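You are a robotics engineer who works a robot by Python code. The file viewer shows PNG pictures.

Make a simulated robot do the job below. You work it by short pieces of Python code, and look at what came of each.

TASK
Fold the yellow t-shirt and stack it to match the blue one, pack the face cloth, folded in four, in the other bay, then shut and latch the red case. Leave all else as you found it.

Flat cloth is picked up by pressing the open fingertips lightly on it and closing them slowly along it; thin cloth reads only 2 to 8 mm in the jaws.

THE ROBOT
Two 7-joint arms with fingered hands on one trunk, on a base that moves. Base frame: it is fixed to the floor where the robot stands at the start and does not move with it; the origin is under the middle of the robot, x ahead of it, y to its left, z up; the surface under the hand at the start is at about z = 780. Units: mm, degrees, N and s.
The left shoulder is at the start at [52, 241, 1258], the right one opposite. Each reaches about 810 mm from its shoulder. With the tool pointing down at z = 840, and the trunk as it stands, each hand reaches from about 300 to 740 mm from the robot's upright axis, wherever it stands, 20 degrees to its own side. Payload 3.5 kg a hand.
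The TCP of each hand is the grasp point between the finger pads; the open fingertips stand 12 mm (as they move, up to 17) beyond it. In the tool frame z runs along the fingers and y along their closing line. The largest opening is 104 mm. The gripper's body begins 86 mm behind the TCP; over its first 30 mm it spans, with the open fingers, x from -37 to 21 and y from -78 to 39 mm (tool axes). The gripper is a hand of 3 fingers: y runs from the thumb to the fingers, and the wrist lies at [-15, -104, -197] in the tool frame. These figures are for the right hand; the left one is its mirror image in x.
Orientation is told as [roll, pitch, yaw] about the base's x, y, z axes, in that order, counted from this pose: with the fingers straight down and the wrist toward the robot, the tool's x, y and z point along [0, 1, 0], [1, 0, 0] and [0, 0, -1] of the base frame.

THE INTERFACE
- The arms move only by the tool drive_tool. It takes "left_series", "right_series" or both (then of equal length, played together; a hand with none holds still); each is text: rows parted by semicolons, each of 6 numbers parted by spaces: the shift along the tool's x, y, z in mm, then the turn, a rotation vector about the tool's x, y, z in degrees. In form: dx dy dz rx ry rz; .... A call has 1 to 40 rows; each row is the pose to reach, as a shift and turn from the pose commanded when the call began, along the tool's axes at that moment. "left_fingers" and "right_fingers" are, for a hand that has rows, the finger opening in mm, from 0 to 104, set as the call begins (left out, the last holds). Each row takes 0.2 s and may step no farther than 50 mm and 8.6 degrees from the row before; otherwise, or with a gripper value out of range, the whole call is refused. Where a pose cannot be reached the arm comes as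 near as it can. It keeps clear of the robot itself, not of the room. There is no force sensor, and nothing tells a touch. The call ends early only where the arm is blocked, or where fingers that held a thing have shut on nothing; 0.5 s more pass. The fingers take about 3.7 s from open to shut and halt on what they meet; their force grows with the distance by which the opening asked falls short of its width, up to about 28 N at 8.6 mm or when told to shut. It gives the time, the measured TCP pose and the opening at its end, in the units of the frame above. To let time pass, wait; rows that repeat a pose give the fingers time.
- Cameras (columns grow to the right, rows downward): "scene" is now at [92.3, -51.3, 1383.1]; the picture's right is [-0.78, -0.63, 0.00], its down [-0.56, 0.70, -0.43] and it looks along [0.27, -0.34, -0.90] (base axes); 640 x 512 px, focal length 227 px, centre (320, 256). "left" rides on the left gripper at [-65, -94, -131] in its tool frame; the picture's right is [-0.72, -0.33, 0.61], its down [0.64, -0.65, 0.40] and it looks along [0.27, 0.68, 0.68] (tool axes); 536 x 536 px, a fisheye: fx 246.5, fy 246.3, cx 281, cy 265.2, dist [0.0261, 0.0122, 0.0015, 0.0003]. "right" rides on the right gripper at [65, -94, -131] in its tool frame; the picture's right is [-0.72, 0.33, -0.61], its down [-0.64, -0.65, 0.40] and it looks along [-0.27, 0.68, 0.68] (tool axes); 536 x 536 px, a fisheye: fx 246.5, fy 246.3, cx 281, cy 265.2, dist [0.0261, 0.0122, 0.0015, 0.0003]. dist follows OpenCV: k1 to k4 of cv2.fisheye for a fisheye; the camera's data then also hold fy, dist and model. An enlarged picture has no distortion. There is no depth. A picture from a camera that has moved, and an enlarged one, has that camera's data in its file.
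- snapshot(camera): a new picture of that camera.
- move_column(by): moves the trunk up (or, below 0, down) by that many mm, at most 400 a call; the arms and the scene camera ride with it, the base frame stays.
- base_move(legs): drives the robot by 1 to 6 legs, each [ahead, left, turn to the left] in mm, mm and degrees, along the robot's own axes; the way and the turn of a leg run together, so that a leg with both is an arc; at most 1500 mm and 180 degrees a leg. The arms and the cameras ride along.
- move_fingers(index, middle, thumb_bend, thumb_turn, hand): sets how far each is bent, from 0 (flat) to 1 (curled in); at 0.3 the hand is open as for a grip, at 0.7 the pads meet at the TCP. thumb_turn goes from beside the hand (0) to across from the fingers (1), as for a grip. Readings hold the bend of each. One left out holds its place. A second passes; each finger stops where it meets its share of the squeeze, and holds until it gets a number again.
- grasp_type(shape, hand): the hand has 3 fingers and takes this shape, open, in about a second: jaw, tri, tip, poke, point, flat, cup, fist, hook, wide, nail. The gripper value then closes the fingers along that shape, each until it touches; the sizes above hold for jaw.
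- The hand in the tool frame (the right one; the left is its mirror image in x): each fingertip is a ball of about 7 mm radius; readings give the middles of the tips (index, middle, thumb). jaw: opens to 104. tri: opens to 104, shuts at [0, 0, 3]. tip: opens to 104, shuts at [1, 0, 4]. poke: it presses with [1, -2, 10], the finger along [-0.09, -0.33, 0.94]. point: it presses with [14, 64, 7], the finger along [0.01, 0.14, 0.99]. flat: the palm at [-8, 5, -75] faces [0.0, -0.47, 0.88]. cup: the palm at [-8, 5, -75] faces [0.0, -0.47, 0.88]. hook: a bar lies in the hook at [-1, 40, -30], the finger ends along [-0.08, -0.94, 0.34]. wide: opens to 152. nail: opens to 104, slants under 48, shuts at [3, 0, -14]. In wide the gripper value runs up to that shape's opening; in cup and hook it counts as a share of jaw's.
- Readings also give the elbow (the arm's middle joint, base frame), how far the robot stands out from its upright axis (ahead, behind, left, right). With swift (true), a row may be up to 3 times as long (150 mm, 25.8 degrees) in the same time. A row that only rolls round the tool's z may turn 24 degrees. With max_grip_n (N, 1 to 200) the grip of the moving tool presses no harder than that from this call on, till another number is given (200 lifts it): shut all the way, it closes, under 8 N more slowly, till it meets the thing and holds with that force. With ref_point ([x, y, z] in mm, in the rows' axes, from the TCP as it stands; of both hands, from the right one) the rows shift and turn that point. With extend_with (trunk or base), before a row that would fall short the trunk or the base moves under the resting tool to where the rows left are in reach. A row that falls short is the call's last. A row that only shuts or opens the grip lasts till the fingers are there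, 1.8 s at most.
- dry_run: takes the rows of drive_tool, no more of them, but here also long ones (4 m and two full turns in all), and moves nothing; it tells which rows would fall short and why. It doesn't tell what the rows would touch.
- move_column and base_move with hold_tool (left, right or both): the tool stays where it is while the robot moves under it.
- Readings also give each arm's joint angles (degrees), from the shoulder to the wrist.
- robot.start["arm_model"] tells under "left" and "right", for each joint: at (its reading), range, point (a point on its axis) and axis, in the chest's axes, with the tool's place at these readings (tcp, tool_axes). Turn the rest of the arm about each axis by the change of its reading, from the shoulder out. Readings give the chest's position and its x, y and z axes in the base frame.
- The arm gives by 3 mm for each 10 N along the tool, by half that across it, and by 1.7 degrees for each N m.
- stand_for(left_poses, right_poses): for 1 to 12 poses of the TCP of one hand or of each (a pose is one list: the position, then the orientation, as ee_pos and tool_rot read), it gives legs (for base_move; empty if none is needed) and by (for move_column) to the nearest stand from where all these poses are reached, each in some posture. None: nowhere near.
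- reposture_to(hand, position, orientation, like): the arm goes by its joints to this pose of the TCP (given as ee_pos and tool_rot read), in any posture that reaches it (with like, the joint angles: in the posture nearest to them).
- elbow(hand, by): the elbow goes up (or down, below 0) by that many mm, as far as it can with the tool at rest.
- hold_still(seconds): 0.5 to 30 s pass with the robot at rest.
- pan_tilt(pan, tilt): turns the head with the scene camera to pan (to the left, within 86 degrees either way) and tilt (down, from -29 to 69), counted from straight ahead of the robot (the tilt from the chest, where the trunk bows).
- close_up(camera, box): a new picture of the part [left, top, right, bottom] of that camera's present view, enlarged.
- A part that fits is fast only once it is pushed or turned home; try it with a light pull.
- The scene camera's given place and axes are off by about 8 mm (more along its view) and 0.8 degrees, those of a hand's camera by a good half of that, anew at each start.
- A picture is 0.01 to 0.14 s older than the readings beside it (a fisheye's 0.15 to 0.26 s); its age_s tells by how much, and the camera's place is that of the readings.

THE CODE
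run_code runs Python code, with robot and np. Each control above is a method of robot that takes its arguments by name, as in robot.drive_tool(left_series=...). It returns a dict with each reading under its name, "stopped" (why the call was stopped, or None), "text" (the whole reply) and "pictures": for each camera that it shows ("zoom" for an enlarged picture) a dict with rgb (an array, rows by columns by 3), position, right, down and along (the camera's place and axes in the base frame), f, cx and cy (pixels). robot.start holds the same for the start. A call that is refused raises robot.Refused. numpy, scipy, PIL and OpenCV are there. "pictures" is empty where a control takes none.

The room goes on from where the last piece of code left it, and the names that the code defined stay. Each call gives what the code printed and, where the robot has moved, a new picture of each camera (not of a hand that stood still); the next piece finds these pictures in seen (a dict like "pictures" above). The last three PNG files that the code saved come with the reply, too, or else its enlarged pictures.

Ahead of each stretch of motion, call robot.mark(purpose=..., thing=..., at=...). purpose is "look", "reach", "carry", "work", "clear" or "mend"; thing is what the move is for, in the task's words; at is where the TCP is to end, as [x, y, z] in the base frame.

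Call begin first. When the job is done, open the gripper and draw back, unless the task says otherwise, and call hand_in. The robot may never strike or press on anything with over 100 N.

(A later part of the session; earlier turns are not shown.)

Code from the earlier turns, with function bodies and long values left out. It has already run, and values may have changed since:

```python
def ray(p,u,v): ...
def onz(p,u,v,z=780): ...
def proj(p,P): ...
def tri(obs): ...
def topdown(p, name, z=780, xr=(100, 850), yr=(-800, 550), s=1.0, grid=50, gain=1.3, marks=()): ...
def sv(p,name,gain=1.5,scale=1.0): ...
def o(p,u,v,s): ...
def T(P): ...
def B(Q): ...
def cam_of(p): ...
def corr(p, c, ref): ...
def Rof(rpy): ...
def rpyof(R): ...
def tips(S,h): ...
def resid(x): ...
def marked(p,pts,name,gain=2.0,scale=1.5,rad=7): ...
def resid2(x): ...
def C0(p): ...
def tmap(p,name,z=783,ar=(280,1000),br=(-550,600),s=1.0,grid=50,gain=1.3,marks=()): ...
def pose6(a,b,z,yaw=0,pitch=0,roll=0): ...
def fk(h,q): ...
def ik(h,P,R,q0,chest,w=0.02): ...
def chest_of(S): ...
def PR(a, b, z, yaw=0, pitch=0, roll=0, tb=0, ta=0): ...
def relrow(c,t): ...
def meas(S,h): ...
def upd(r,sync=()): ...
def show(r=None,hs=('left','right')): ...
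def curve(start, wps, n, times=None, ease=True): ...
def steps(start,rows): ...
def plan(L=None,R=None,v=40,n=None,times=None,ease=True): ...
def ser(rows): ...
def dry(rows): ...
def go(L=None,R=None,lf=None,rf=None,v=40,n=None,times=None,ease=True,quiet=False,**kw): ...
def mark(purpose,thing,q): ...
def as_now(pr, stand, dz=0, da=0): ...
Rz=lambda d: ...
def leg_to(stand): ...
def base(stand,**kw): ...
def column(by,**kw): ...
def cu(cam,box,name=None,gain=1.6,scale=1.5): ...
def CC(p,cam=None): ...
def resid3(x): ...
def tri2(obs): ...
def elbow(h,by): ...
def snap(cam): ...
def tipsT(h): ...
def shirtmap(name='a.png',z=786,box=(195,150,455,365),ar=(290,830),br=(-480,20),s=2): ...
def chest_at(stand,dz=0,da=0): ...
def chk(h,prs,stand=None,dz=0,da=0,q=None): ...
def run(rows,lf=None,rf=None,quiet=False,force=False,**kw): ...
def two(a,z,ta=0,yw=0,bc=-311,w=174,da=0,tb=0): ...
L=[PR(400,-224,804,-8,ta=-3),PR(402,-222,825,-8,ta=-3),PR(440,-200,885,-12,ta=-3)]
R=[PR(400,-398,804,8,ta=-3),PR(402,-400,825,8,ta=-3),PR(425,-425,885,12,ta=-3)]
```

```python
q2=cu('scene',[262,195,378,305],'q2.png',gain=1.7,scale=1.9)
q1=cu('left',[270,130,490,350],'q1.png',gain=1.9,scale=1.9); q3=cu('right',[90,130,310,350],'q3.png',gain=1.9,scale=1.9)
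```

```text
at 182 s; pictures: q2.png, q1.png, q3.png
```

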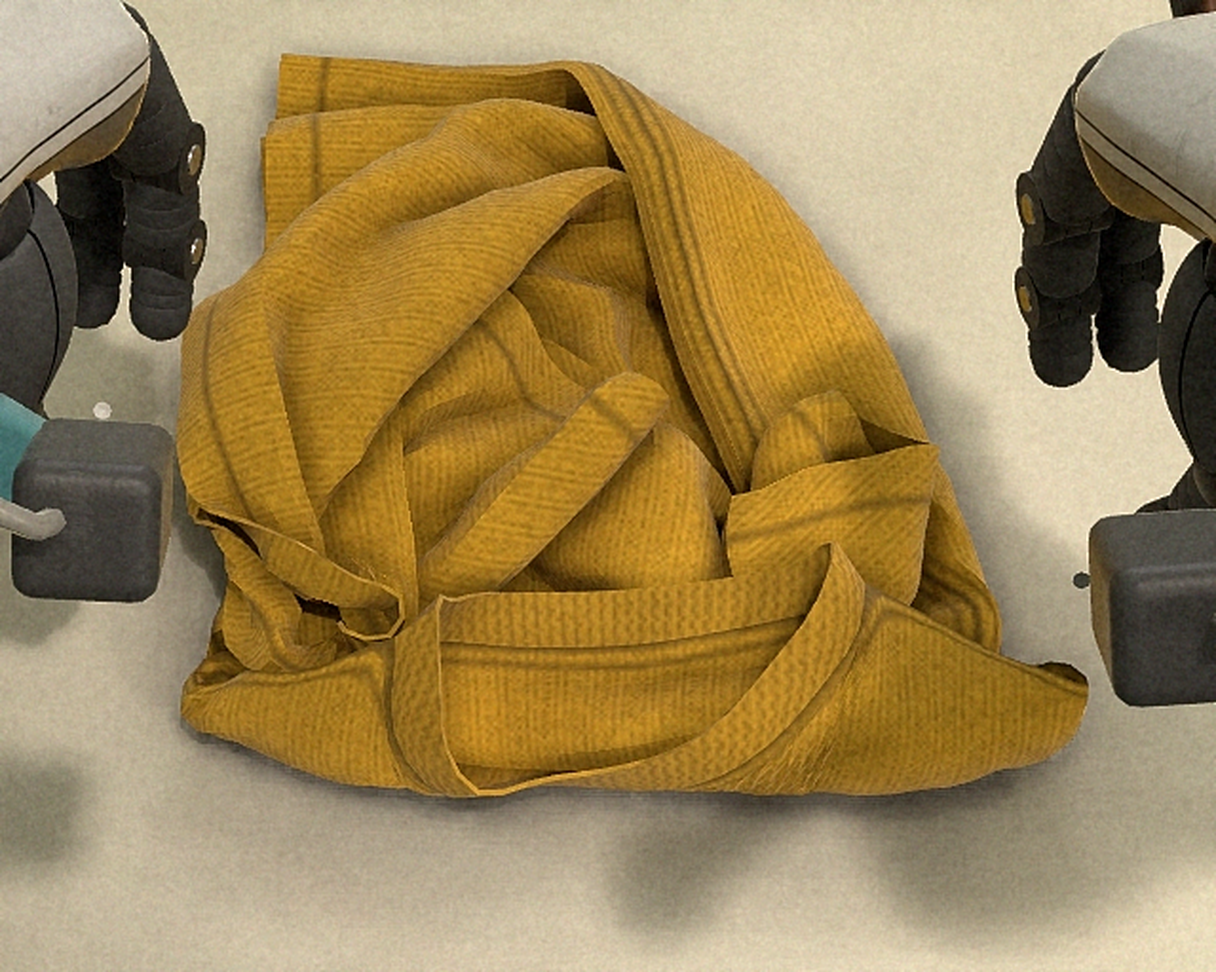

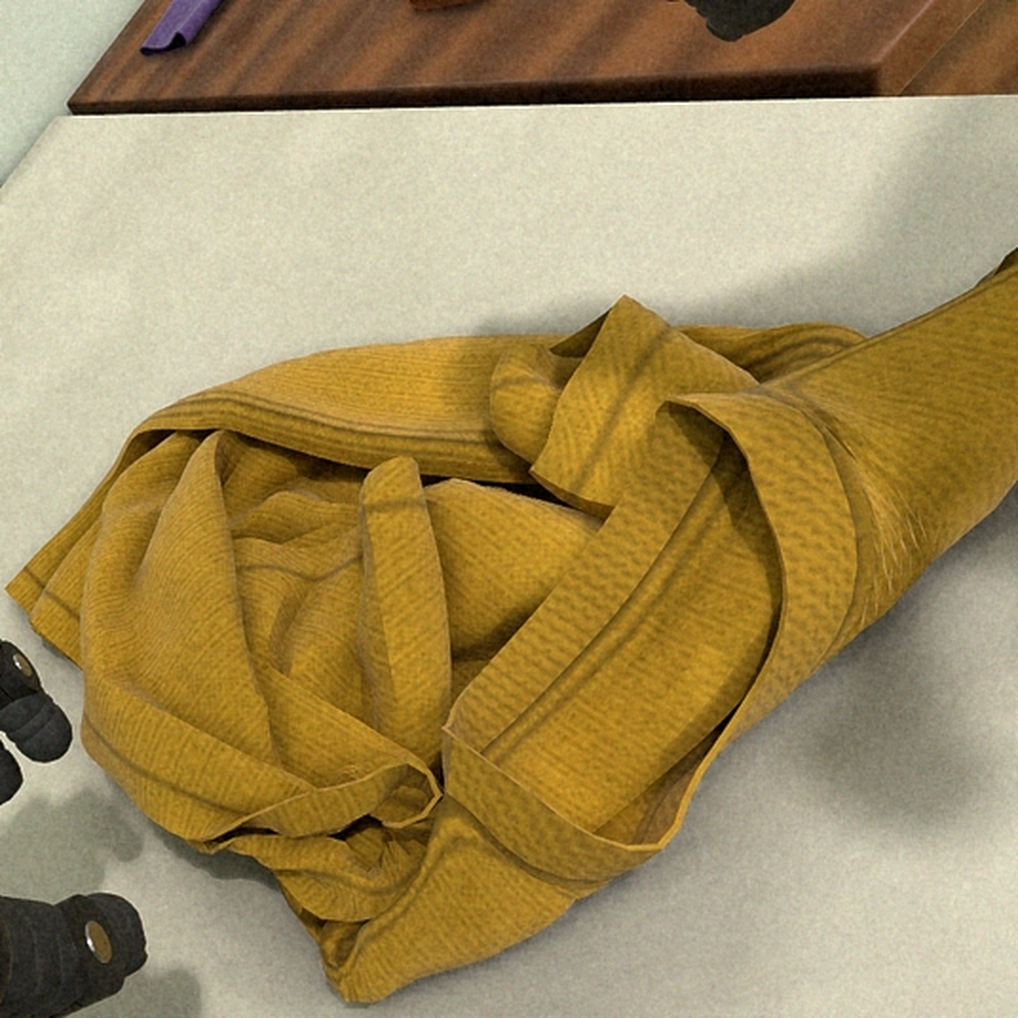

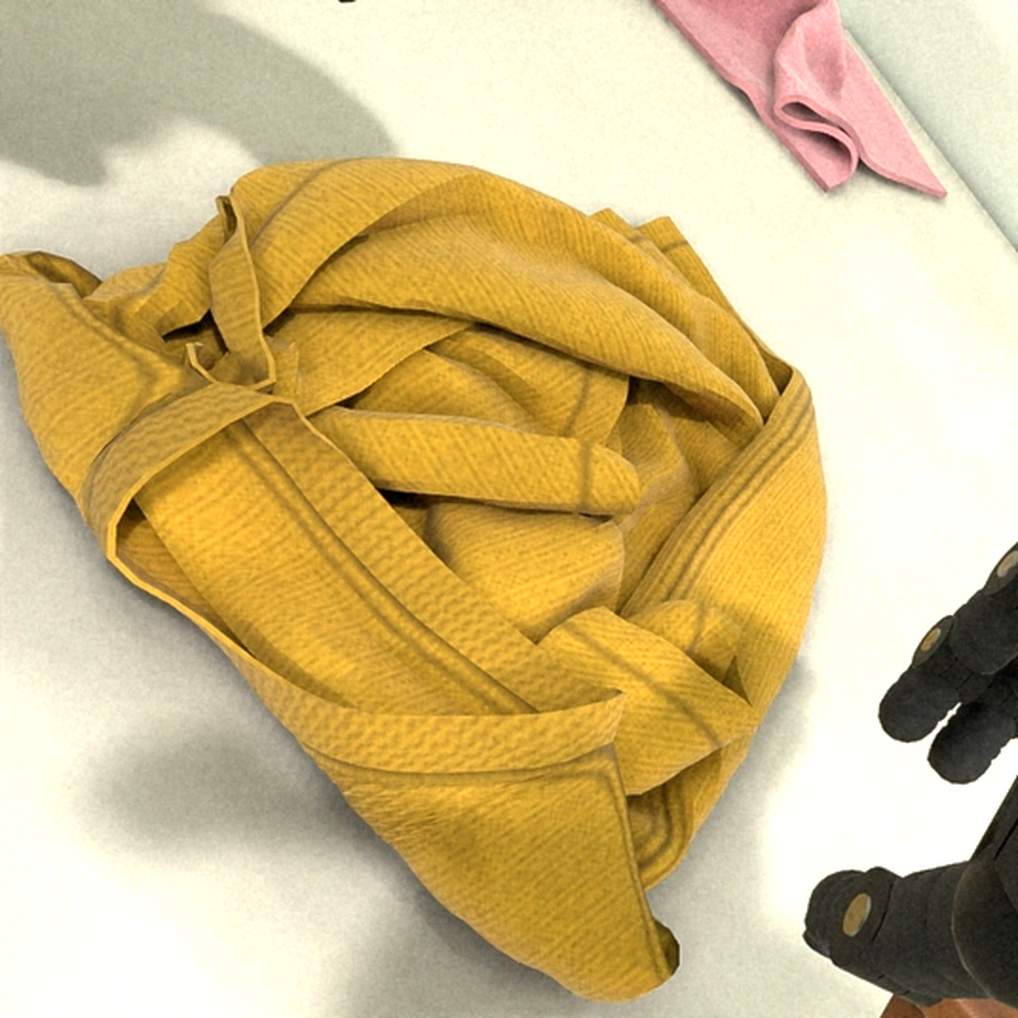

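```python
F=dict(rcuff_top=((938,446),(625,295),(757,722)),rcuff_bend=((730,495),(531,468),(607,607)),lcuff_st=((590,400),(365,505),(580,440)),lcuff_tip=((655,382),(408,458),(637,485)),
 rcollar=((834,543),(668,402),(622,692)),lcollar=((441,597),(445,727),(275,400)),hemR=((281,55),(7,588),(668,216)),r_edge_low=((915,605),(760,382),(630,795)),lsleeve_root=((420,590),(385,735),(310,420)))
for nm,(p2,p1,p3) in F.items():
    print(nm,tri2([o(q1,*p1,1.9),o(q3,*p3,1.9),o(q2,*p2,1.9)]),tri2([o(q1,*p1,1.9),o(q3,*p3,1.9)])[0])
tmap(CC(q2),'a.png',z=805,ar=(350,620),br=(-450,-180),s=4,grid=20,gain=1.7)
```

```text
rcuff_top (array([ 475.3, -399.5,  809.4]), array([0.9, 0.7, 0.2])) [ 475.4 -399.6  809.3]
rcuff_bend (array([ 462.8, -345.8,  806.4]), array([0.7, 0.8, 1.4])) [ 463.4 -346.5  806.1]
lcuff_st (array([ 475.7, -308.6,  831. ]), array([2. , 1.1, 1. ])) [ 476.4 -308.7  831. ]
lcuff_tip (array([ 479.9, -325.9,  830.2]), array([1.1, 0.6, 1.3])) [ 479.4 -326.4  830.2]
rcollar (array([ 441.8, -369.1,  815.8]), array([0.2, 0.2, 0.3])) [ 441.8 -368.9  816. ]
lcollar (array([ 421. , -272.5,  824.5]), array([1.6, 1.7, 0.1])) [ 421.  -272.5  824.5]
hemR (array([ 637.7, -212.7,  788.9]), array([0.5, 0.4, 0.9])) [ 637.4 -213.3  789.3]
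r_edge_low (array([ 436.3, -391.6,  795.9]), array([1.8, 0.7, 1.2])) [ 436.6 -391.4  796.5]
lsleeve_root (array([ 441. , -264.3,  797.8]), array([4.4, 2.4, 2. ])) [ 441.8 -264.3  798.4]
at 182 s; pictures: a.png
```

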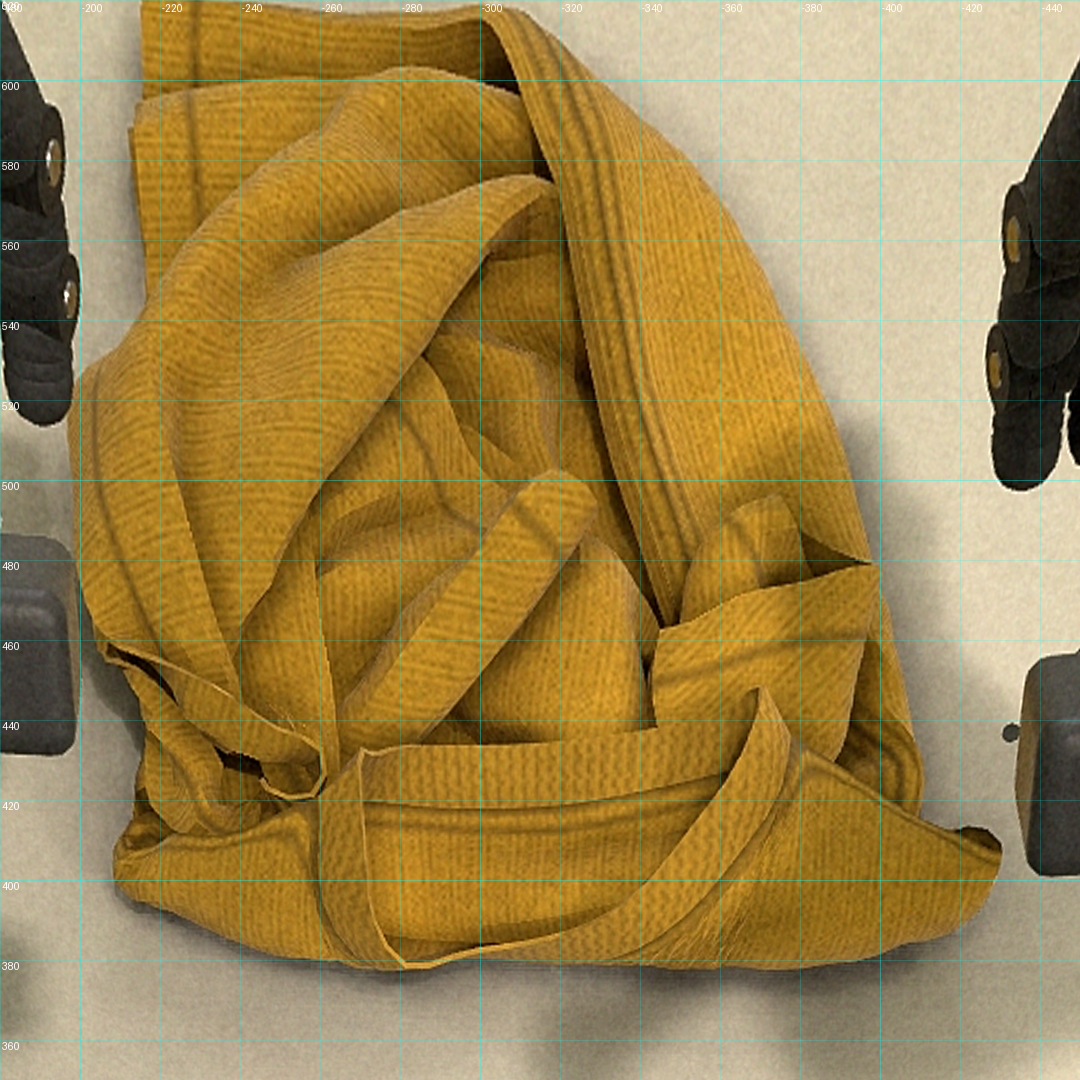

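```python
w1=cu('left',[325,280,425,380],'w1.png',gain=2.0,scale=1.6); w3=cu('right',[65,150,165,250],'w3.png',gain=2.0,scale=1.6)
w2=cu('scene',[268,245,318,292],'w2.png',gain=1.8,scale=1.6)
```

```text
at 182 s; pictures: w1.png, w3.png, w2.png
```

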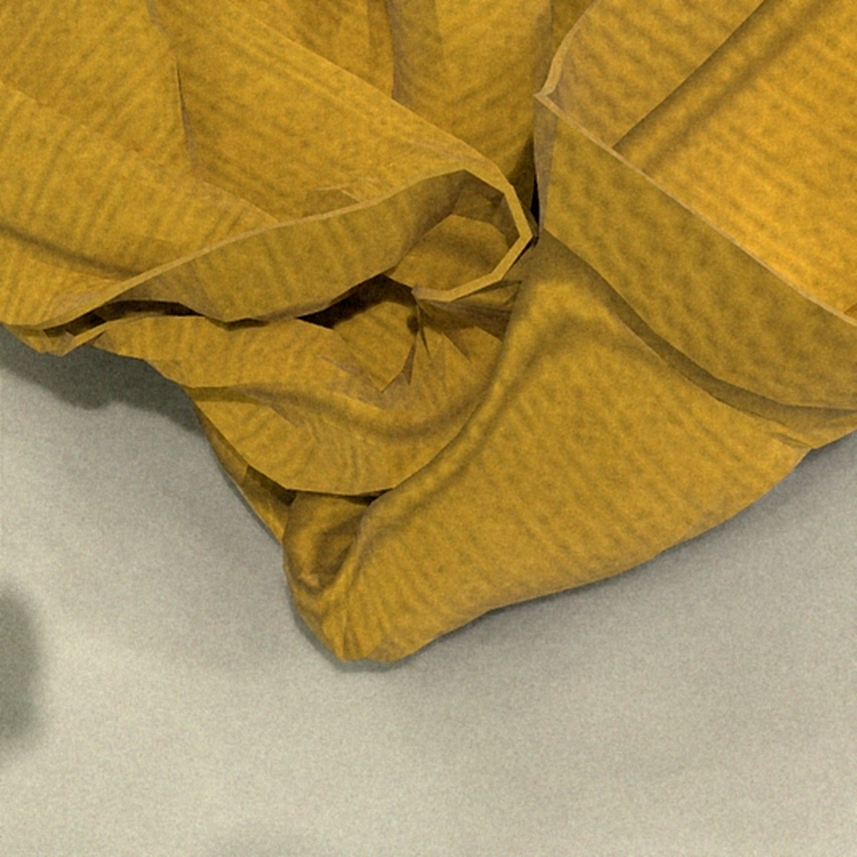

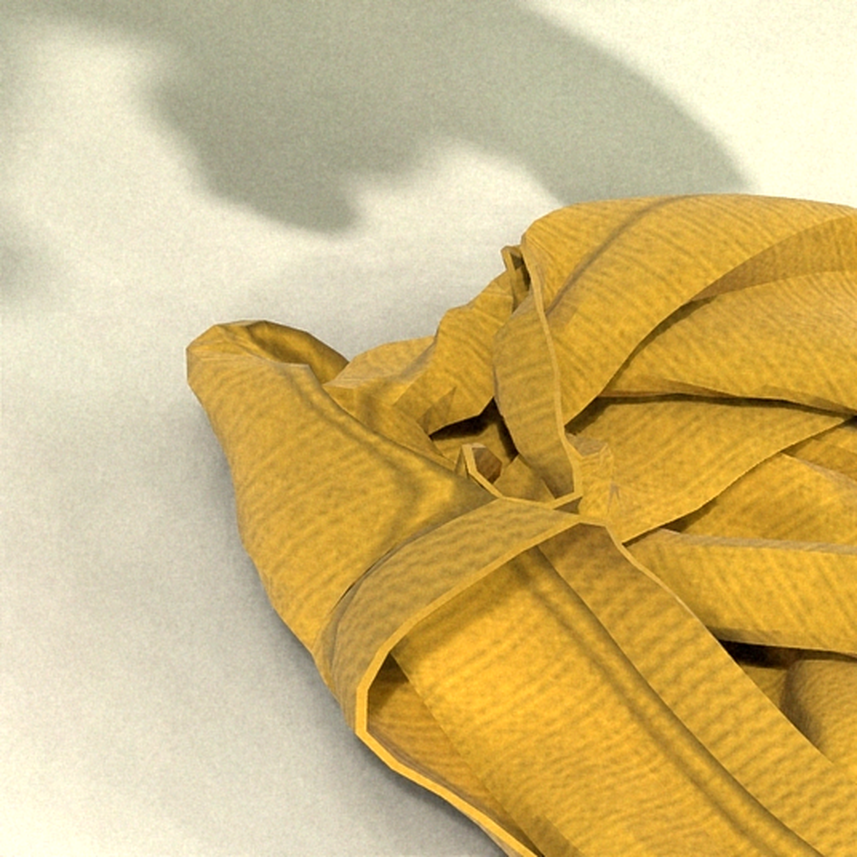

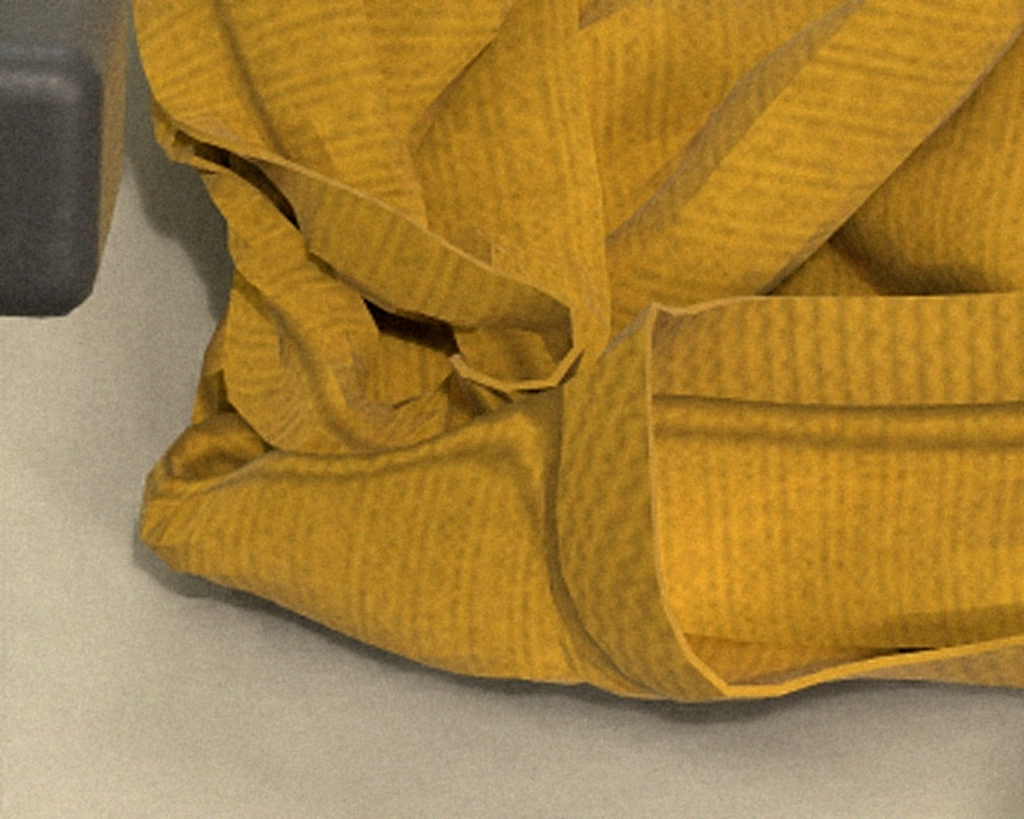

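```python
x1=cu('left',[430,155,530,255],'x1.png',gain=2.0,scale=1.6); x3=cu('right',[150,275,250,375],'x3.png',gain=2.0,scale=1.6)
x2=cu('scene',[332,245,382,292],'x2.png',gain=1.8,scale=1.6)
```

```text
at 182 s; pictures: x1.png, x3.png, x2.png
```

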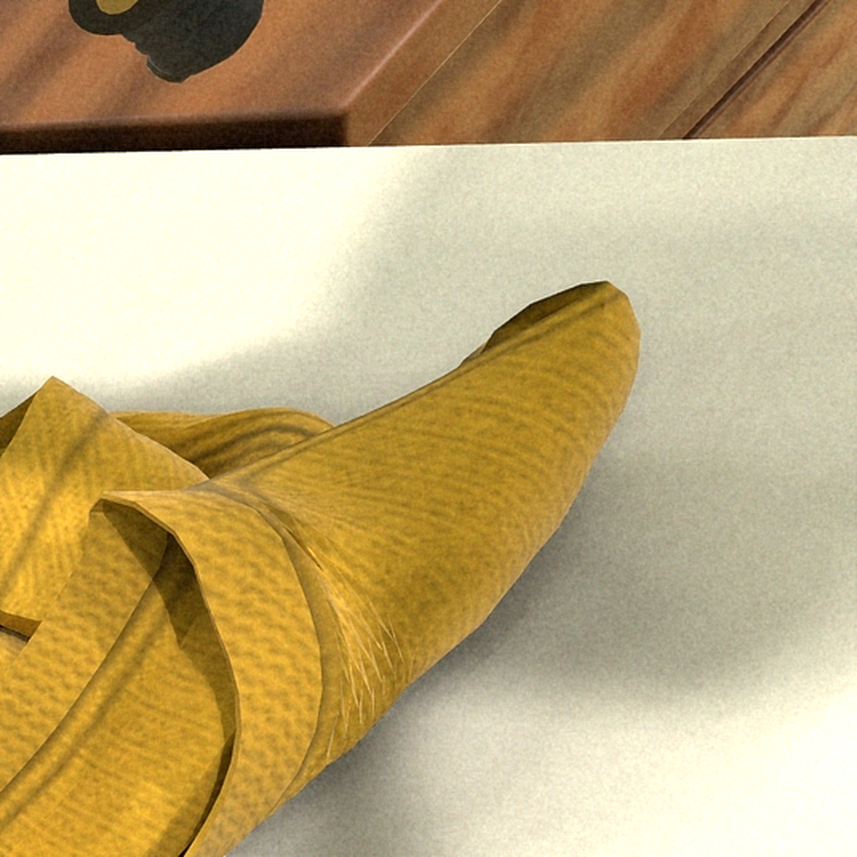

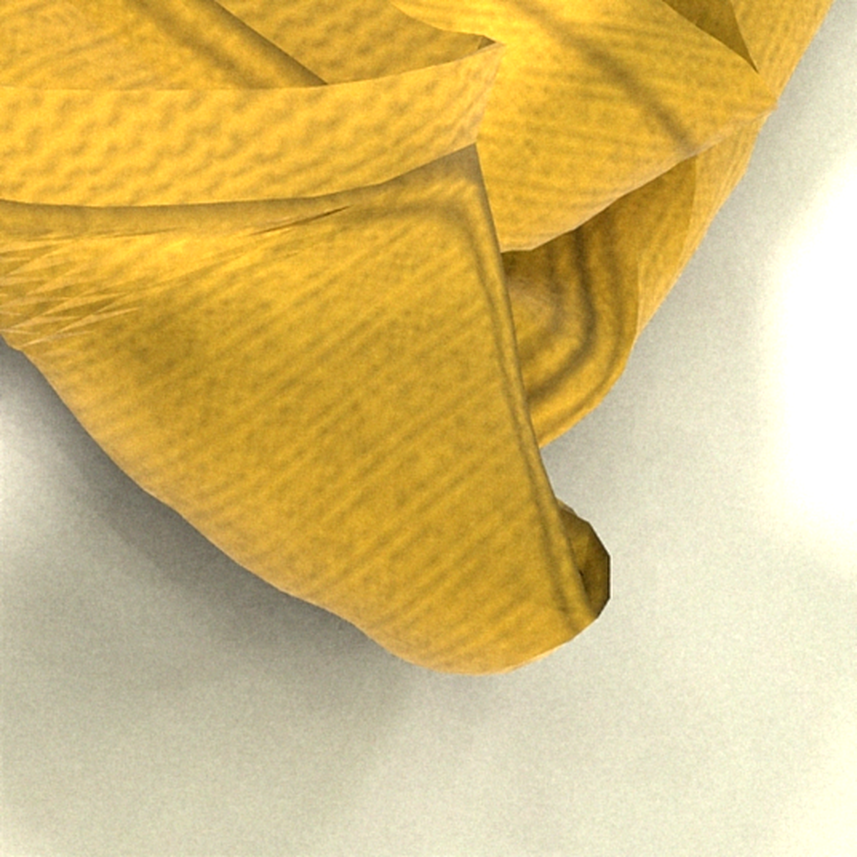

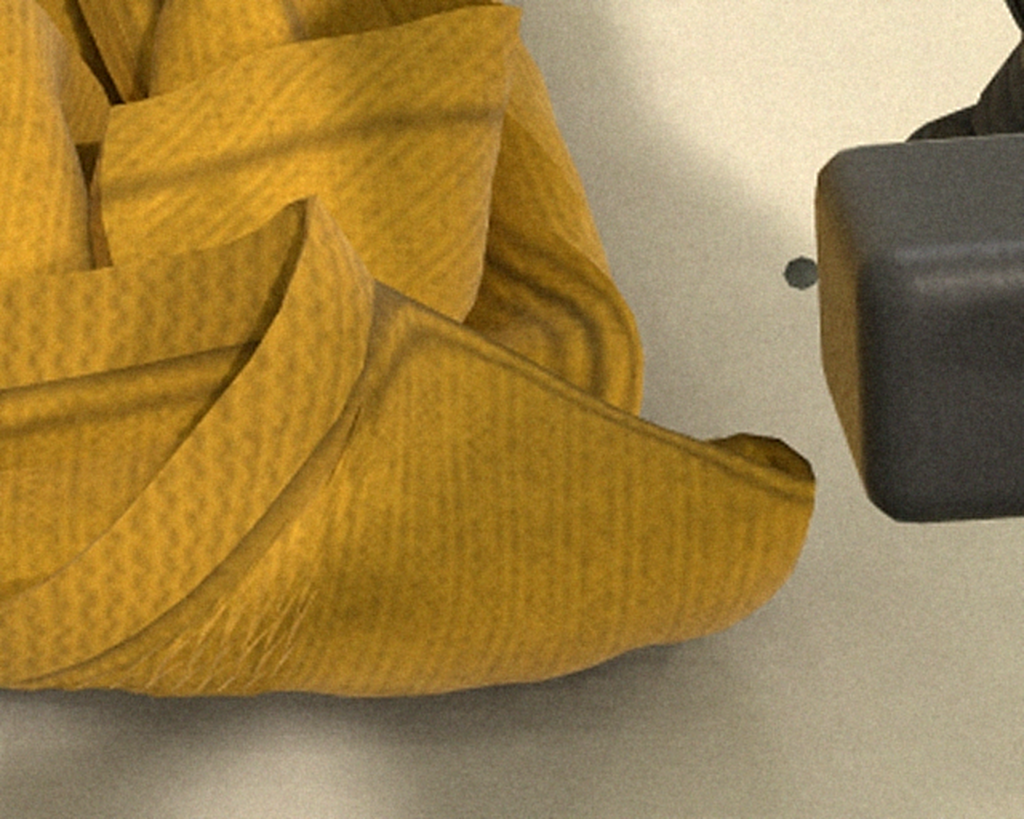

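```python
s=1.6
print('L loop top',tri2([o(w1,292,575,s),o(w3,235,322,s),o(w2,152,478,s)]))
print('L apex',tri2([o(w1,345,658,s),o(w3,188,352,s),o(w2,142,538,s)]))
print('L seam mid',tri2([o(w1,385,497,s),o(w3,310,367,s),o(w2,275,450,s)]))
print('L seam collar',tri2([o(w1,560,325,s),o(w3,420,480,s),o(w2,530,460,s)]))
print('L hem spike',tri2([o(w1,416,293,s),o(w3,467,447,s),o(w2,453,357,s)]))
print('R loop',tri2([o(x1,608,283,s),o(x3,608,600,s),o(x2,814,480,s)]))
print('R seam collar',tri2([o(x1,210,482,s),o(x3,475,146,s),o(x2,375,282,s)]))
tmap(CC(w2),'a.png',z=800,ar=(370,460),br=(-290,-190),s=8,grid=10,gain=1.8)
tmap(CC(x2),'b.png',z=805,ar=(370,460),br=(-450,-350),s=8,grid=10,gain=1.8)
for yw in (10,25):
    chk('left',[PR(398,-215,797,-yw)]); chk('right',[PR(402,-415,800,yw)])
```

```text
L loop top (array([ 413. , -208.3,  798.5]), array([3.1, 1.4, 1.7]))
L apex (array([ 407.3, -205.5,  789.6]), array([0.8, 0.7, 0.1]))
L seam mid (array([ 411.1, -225.2,  807.3]), array([0.6, 0.4, 0.8]))
L seam collar (array([ 406.5, -255.5,  816.1]), array([1.5, 1.4, 2.7]))
L hem spike (array([ 422.1, -246.2,  810.4]), array([1.5, 1.3, 0.2]))
R loop (array([ 401.3, -427.1,  818.1]), array([0.2, 1.4, 1.2]))
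R seam collar (array([ 427.8, -377. ,  818. ]), array([0.8, 1.1, 1. ]))
   left err 0.0 q [55, 37, -72, 139, 18, -98, 72] elbow [276.2  88.6 926.5] wrist [ 297.8 -182.1  994.3] cam [ 294.1 -262.7  928. ]
   right err 0.0 q [91, 39, -106, 139, 29, -85, 97] elbow [ 334.9 -721.1 1048.8] wrist [ 301.8 -448.   997.2] cam [ 298.1 -367.3  931. ]
   left err 0.0 q [56, 43, -71, 139, 25, -85, 58] elbow [266.6 114.4 942.1] wrist [ 309.8 -157.3  994.3] cam [ 285.3 -234.2  928. ]
   right err 0.0 q [93, 45, -108, 138, 29, -70, 82] elbow [ 318.7 -745.5 1060.2] wrist [ 313.8 -472.8  997.2] cam [ 289.3 -395.8  931. ]
at 182 s; pictures: a.png, b.png
```

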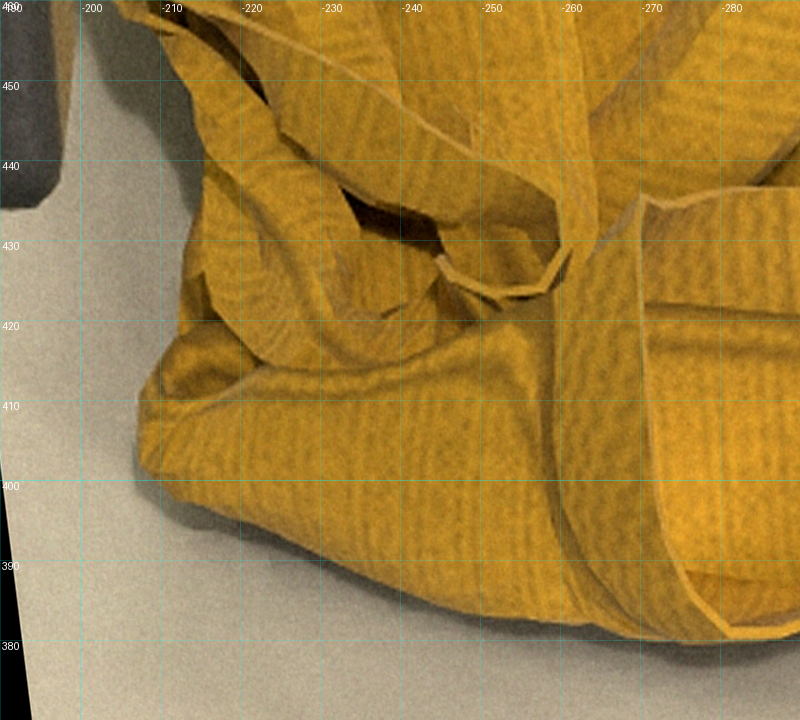

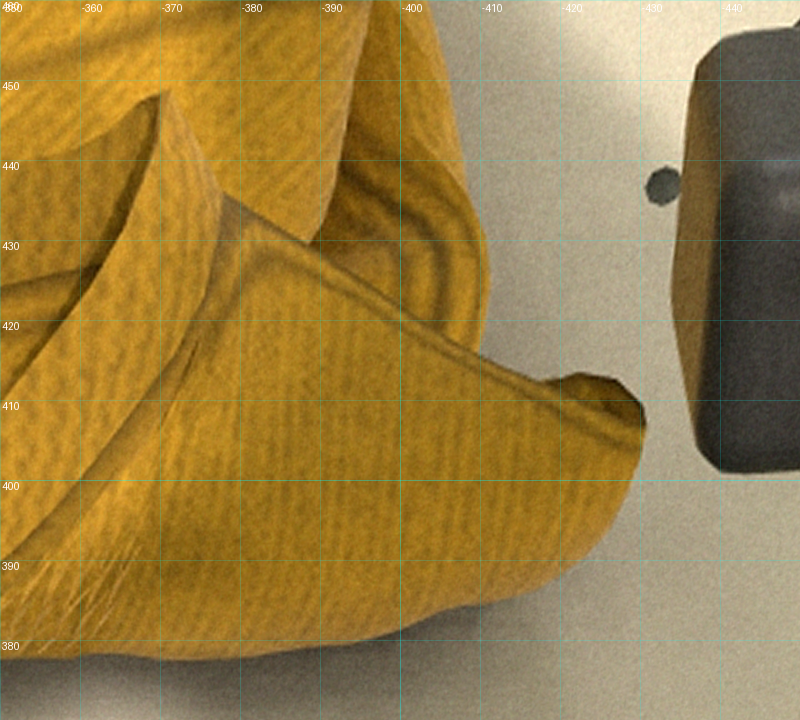

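```python
mark('mend','yellow t-shirt',(402,-213,799))
L=[PR(401,-213,835,10),PR(401,-213,799,10)]; R=[PR(404,-414,845,10),PR(404,-414,809,10)]
go(L,R,lf=17,rf=26,n=7)
print(tipsT('left'),tipsT('right'))
```

```text
left tcp [ 401.3 -213.5  799.1] err [ 0.3 -0.5  0.1] rpyT [-0.1 -0.1  9.9] w 16.0 elbow [331.7  59.7 973. ] q [73, 31, -89, 136, 25, -109, 104]
right tcp [ 404.3 -414.2  808.9] err [ 0.3 -0.2 -0.1] rpyT [ 0.1 -0.2 10. ] w 24.4 elbow [ 338.3 -719.6 1060. ] q [93, 39, -107, 139, 31, -84, 98]
t 183.5 base [  -1.9 -311.9] -0.4 chest [  73.  -311.  1112.1] travel [-206.0, 548.0]
[[ 417.6 -216.9  794.7]
 [ 414.3 -200.2  795. ]
 [ 385.1 -216.4  796.3]] [[ 422.3 -404.9  805.2]
 [ 424.8 -422.1  804.3]
 [ 384.1 -418.1  806.1]]
at 183 s; pictures: scene, right, left
```

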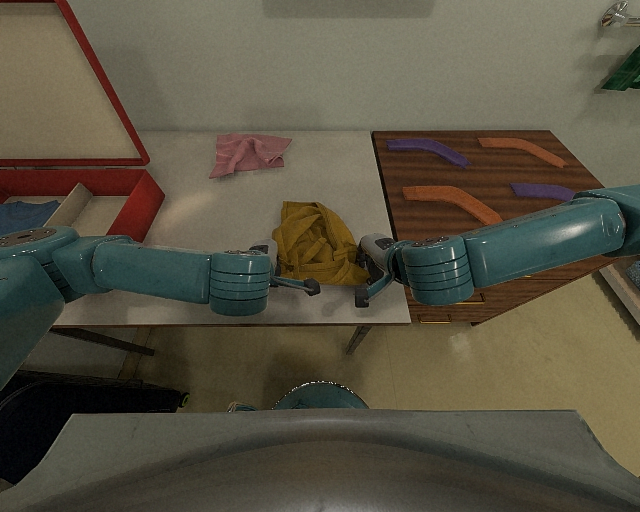

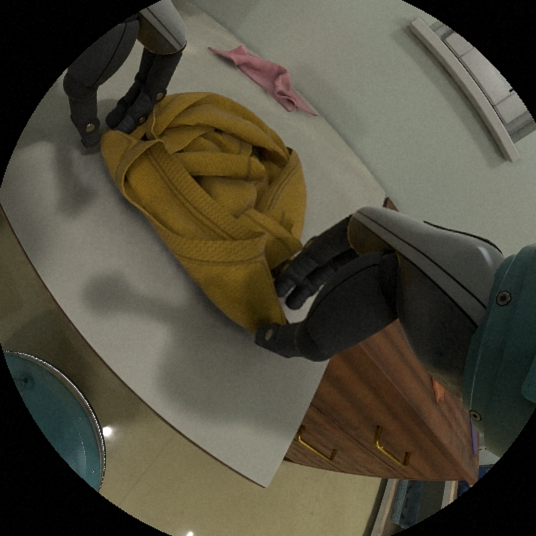

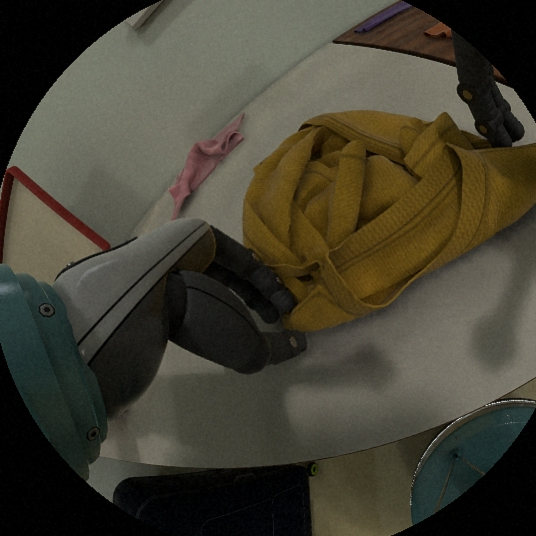

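```python
w1=cu('left',[230,250,370,390],'w1.png',gain=2.2,scale=1.5); w3=cu('right',[60,100,200,240],'w3.png',gain=2.2,scale=1.5); x3=cu('right',[200,250,340,390],'x3.png',gain=2.2,scale=1.5)
```

```text
at 184 s; pictures: w1.png, w3.png, x3.png
```

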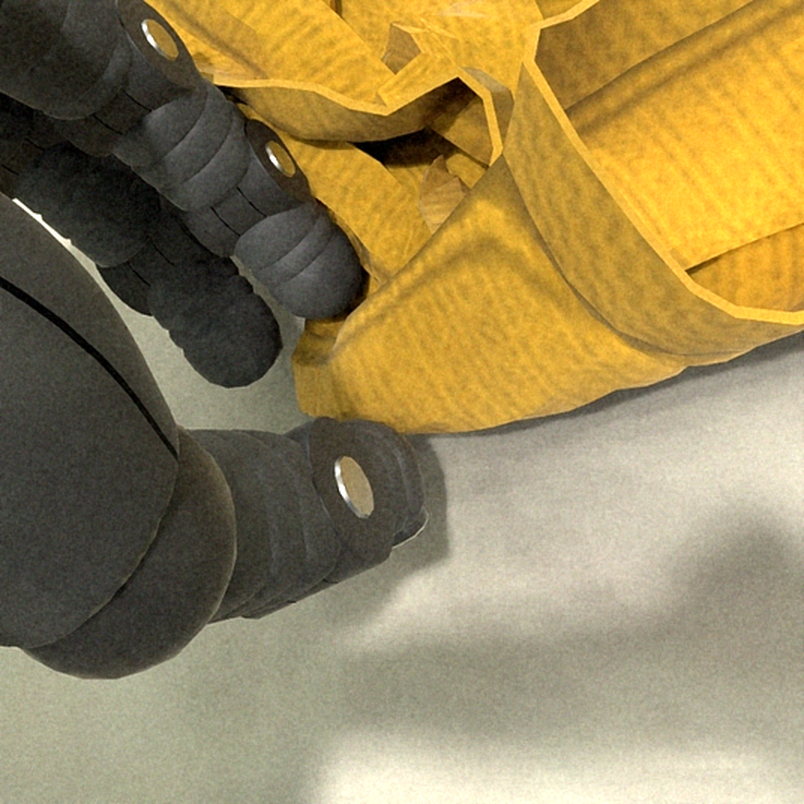

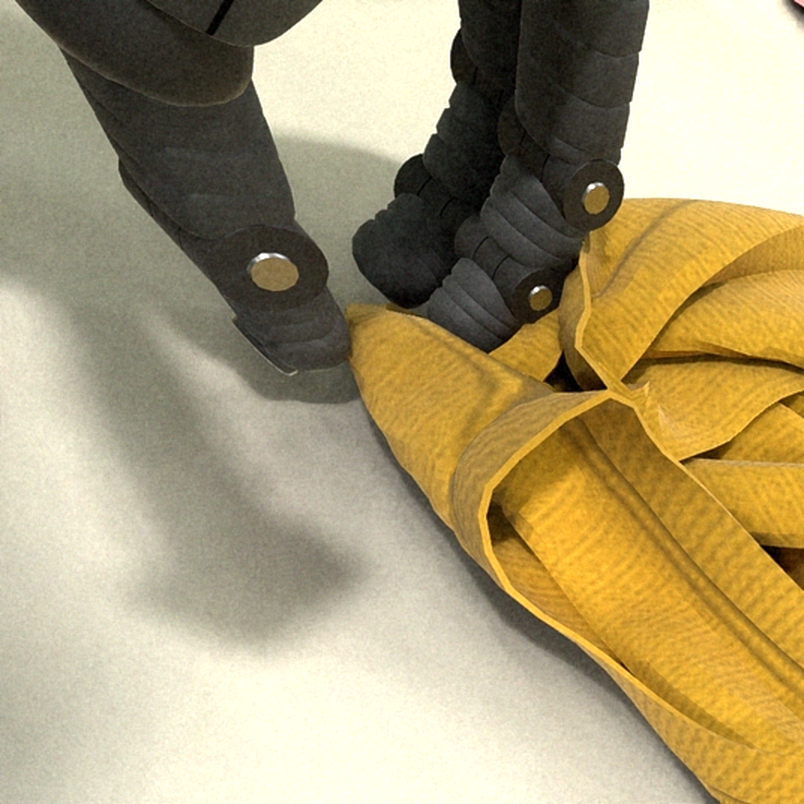

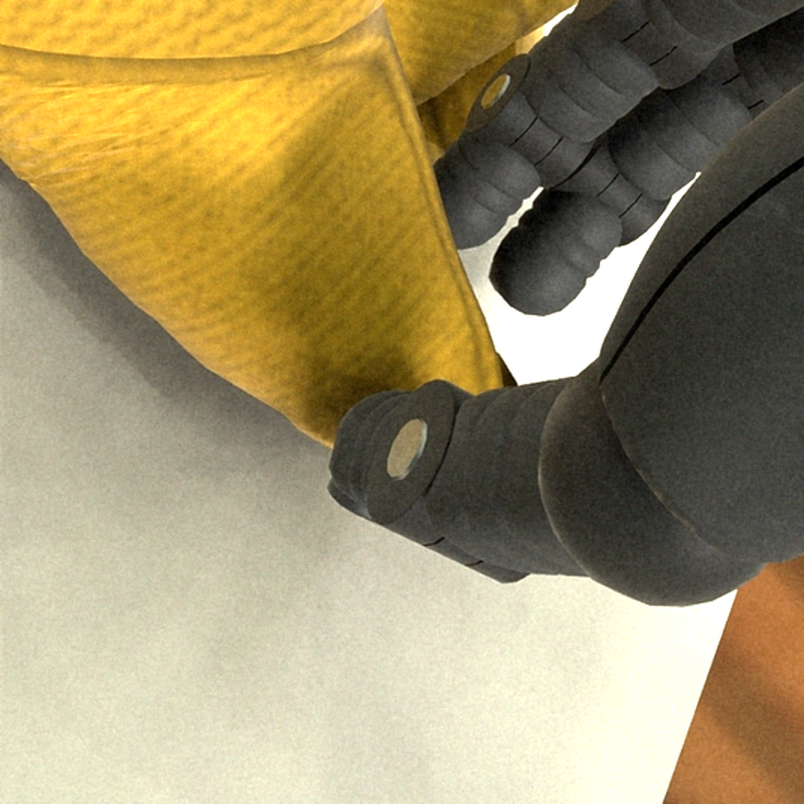

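```python
go([PR(404,-213.5,799,10)],[PR(402,-414,808,10)],lf=0,rf=0,n=4,ease=False)
go([PR(408,-213,840,5),PR(440,-211,915,-4,ta=-8)],[PR(406,-414,845,10),PR(440,-415,915,6,ta=-8)],v=30)
```

```text
left tcp [ 404.  -213.9  798.9] err [-0.  -0.4 -0.1] rpyT [-0.1  0.   9.8] w 0.0 elbow [332.4  60.9 974. ] q [73, 31, -89, 135, 26, -109, 104]
right tcp [ 401.8 -414.6  807.9] err [-0.2 -0.6 -0.1] rpyT [ 0.1 -0.2 10. ] w 0.0 elbow [ 337.3 -719.8 1058. ] q [93, 39, -107, 139, 30, -85, 98]
t 186.9 base [  -1.9 -311.9] -0.4 chest [  72.9 -311.  1112.1] travel [-206.0, 548.0]
left tcp [ 440.2 -211.4  914.9] err [ 0.2 -0.4 -0.1] rpyT [ 0.5 -7.9 -4.3] w 0.0 elbow [ 347.8   86.3 1056. ] q [90, 37, -81, 141, 39, -103, 90]
right tcp [ 439.7 -415.1  915.7] err [-0.3 -0.1  0.7] rpyT [-0.9 -7.8  6. ] w 0.0 elbow [ 344.  -717.8 1119. ] q [106, 38, -96, 141, 44, -92, 97]
t 188.6 base [  -1.9 -311.9] -0.4 chest [  72.9 -311.  1112.3] travel [-206.0, 548.0]
at 189 s; pictures: scene, right, left
```

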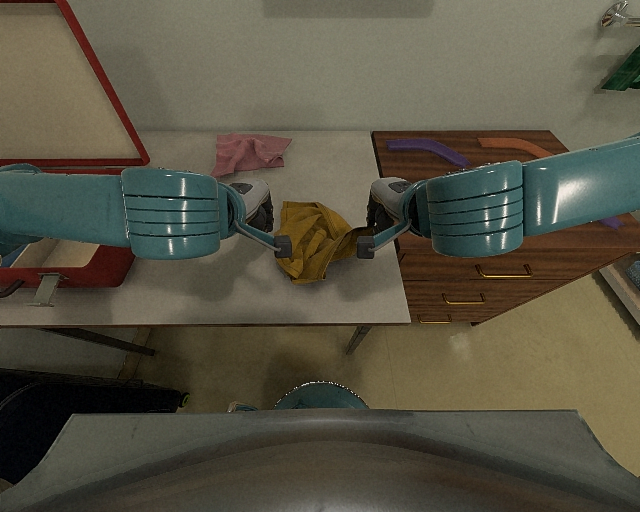

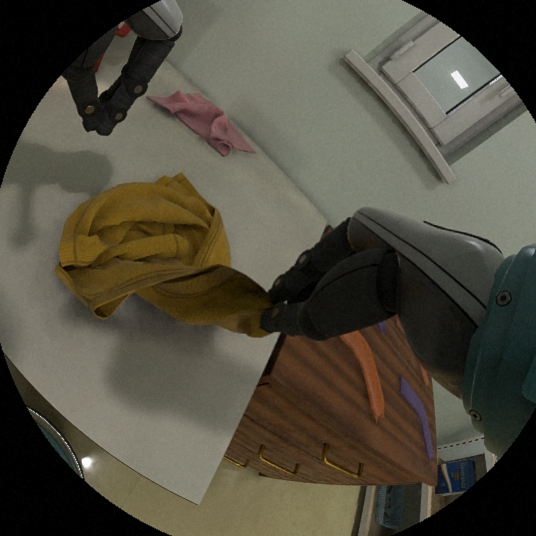

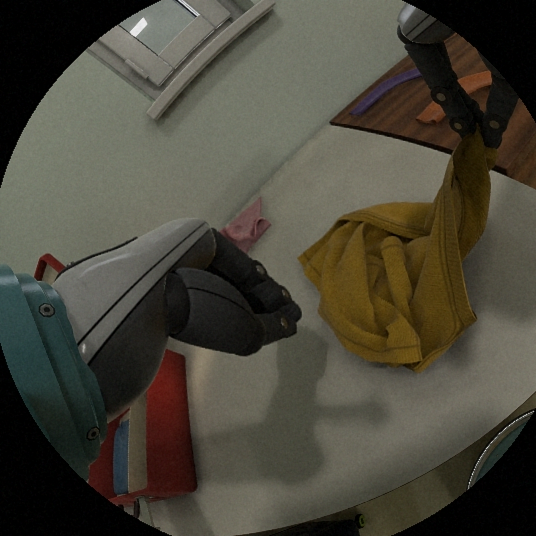

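```python
q2=cu('scene',[230,170,410,314],'q2.png',gain=1.7,scale=1.6)
q1=cu('left',[230,120,530,420],'q1.png',gain=1.9,scale=1.7); q3=cu('right',[40,100,340,400],'q3.png',gain=1.9,scale=1.7)
```

```text
at 190 s; pictures: q2.png, q1.png, q3.png
```

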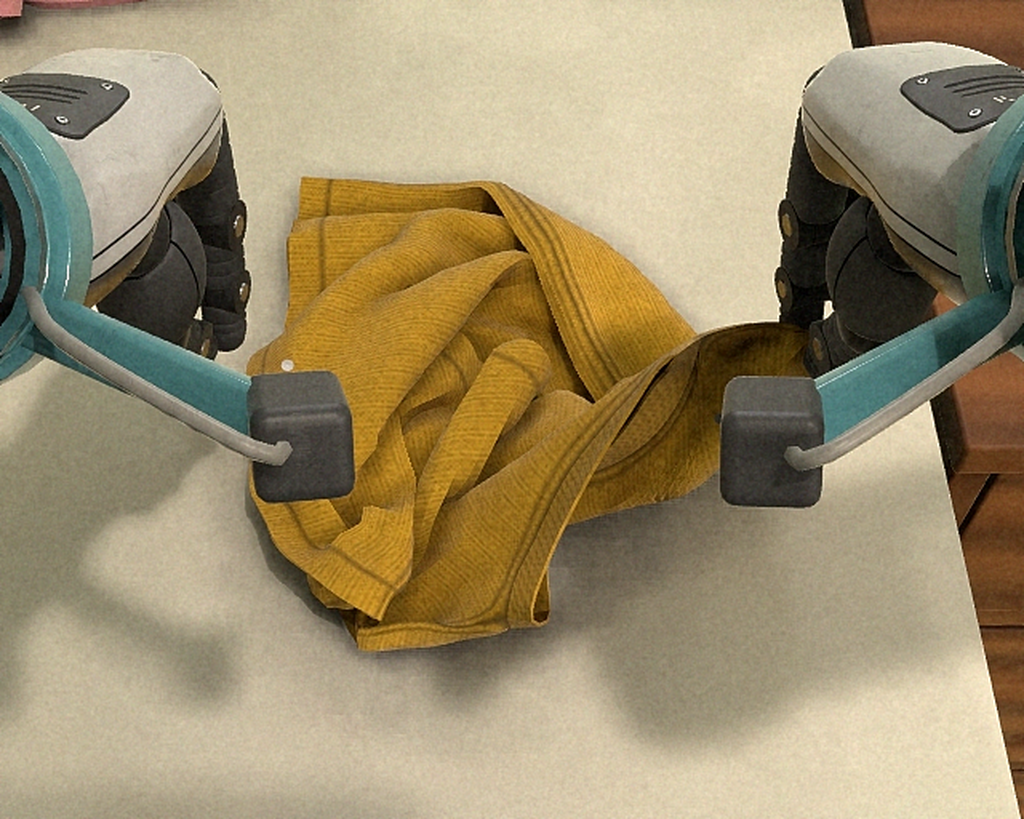

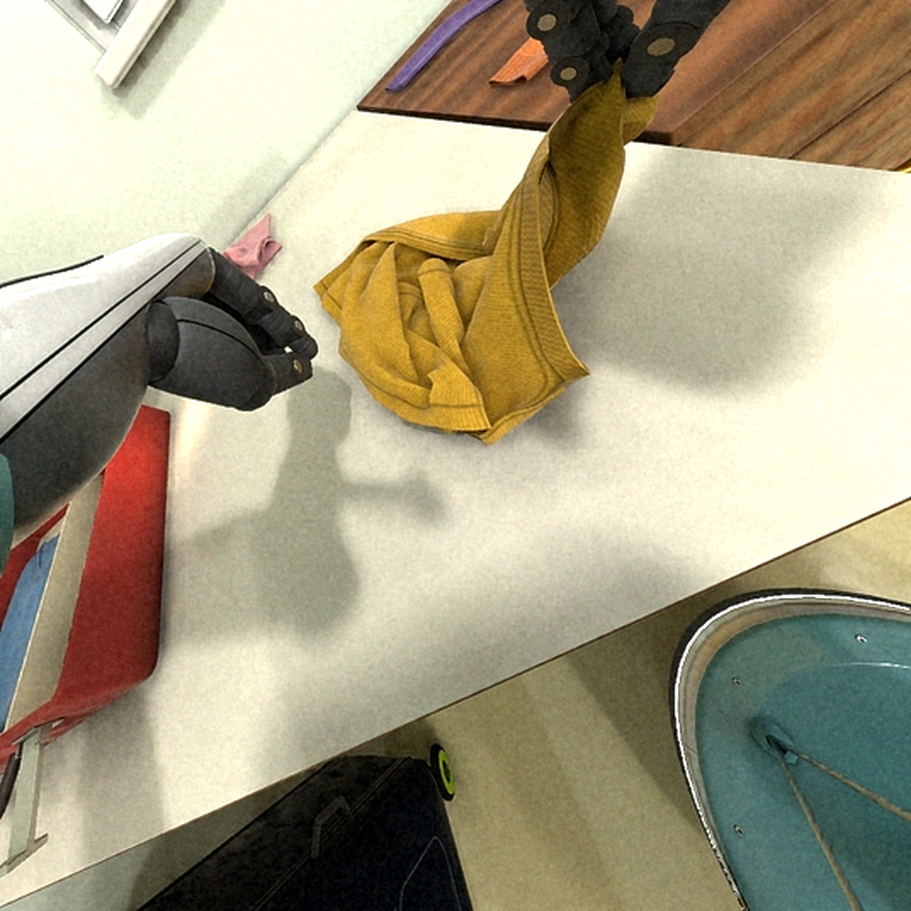

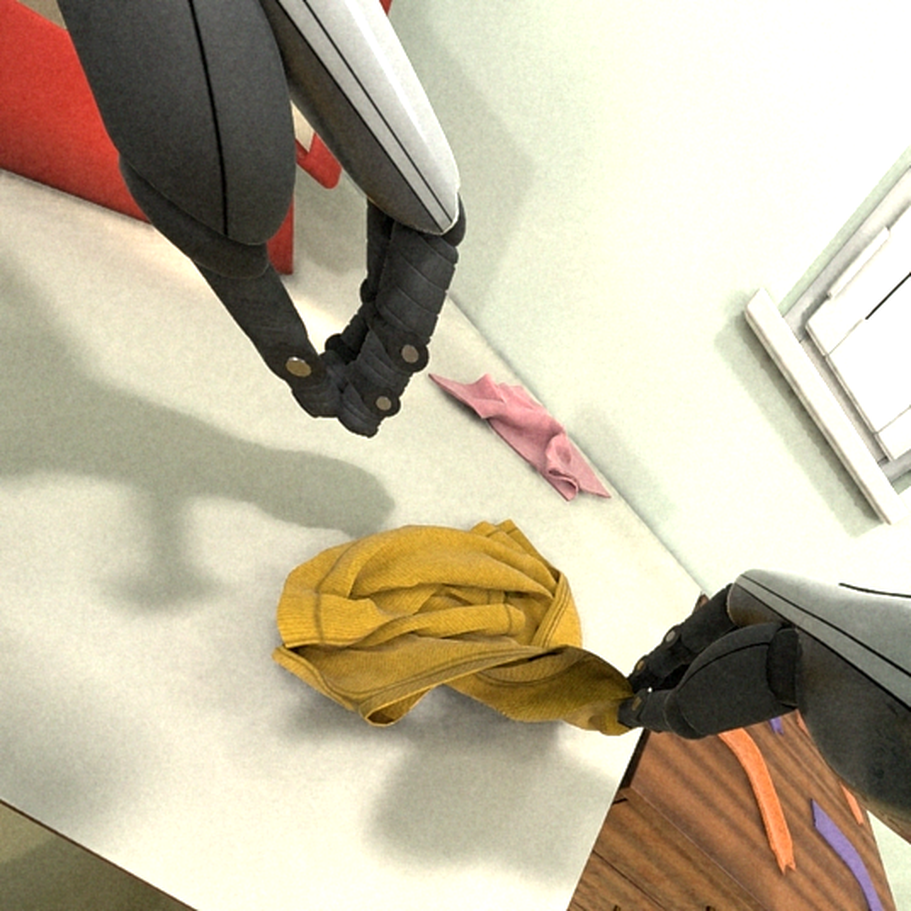

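```python
w2=cu('scene',[275,240,340,292],'w2.png',gain=1.8,scale=1.6)
w1=cu('left',[370,270,490,390],'w1.png',gain=2.0,scale=1.6); w3=cu('right',[45,215,165,335],'w3.png',gain=2.0,scale=1.6)
```

```text
at 190 s; pictures: w2.png, w1.png, w3.png
```

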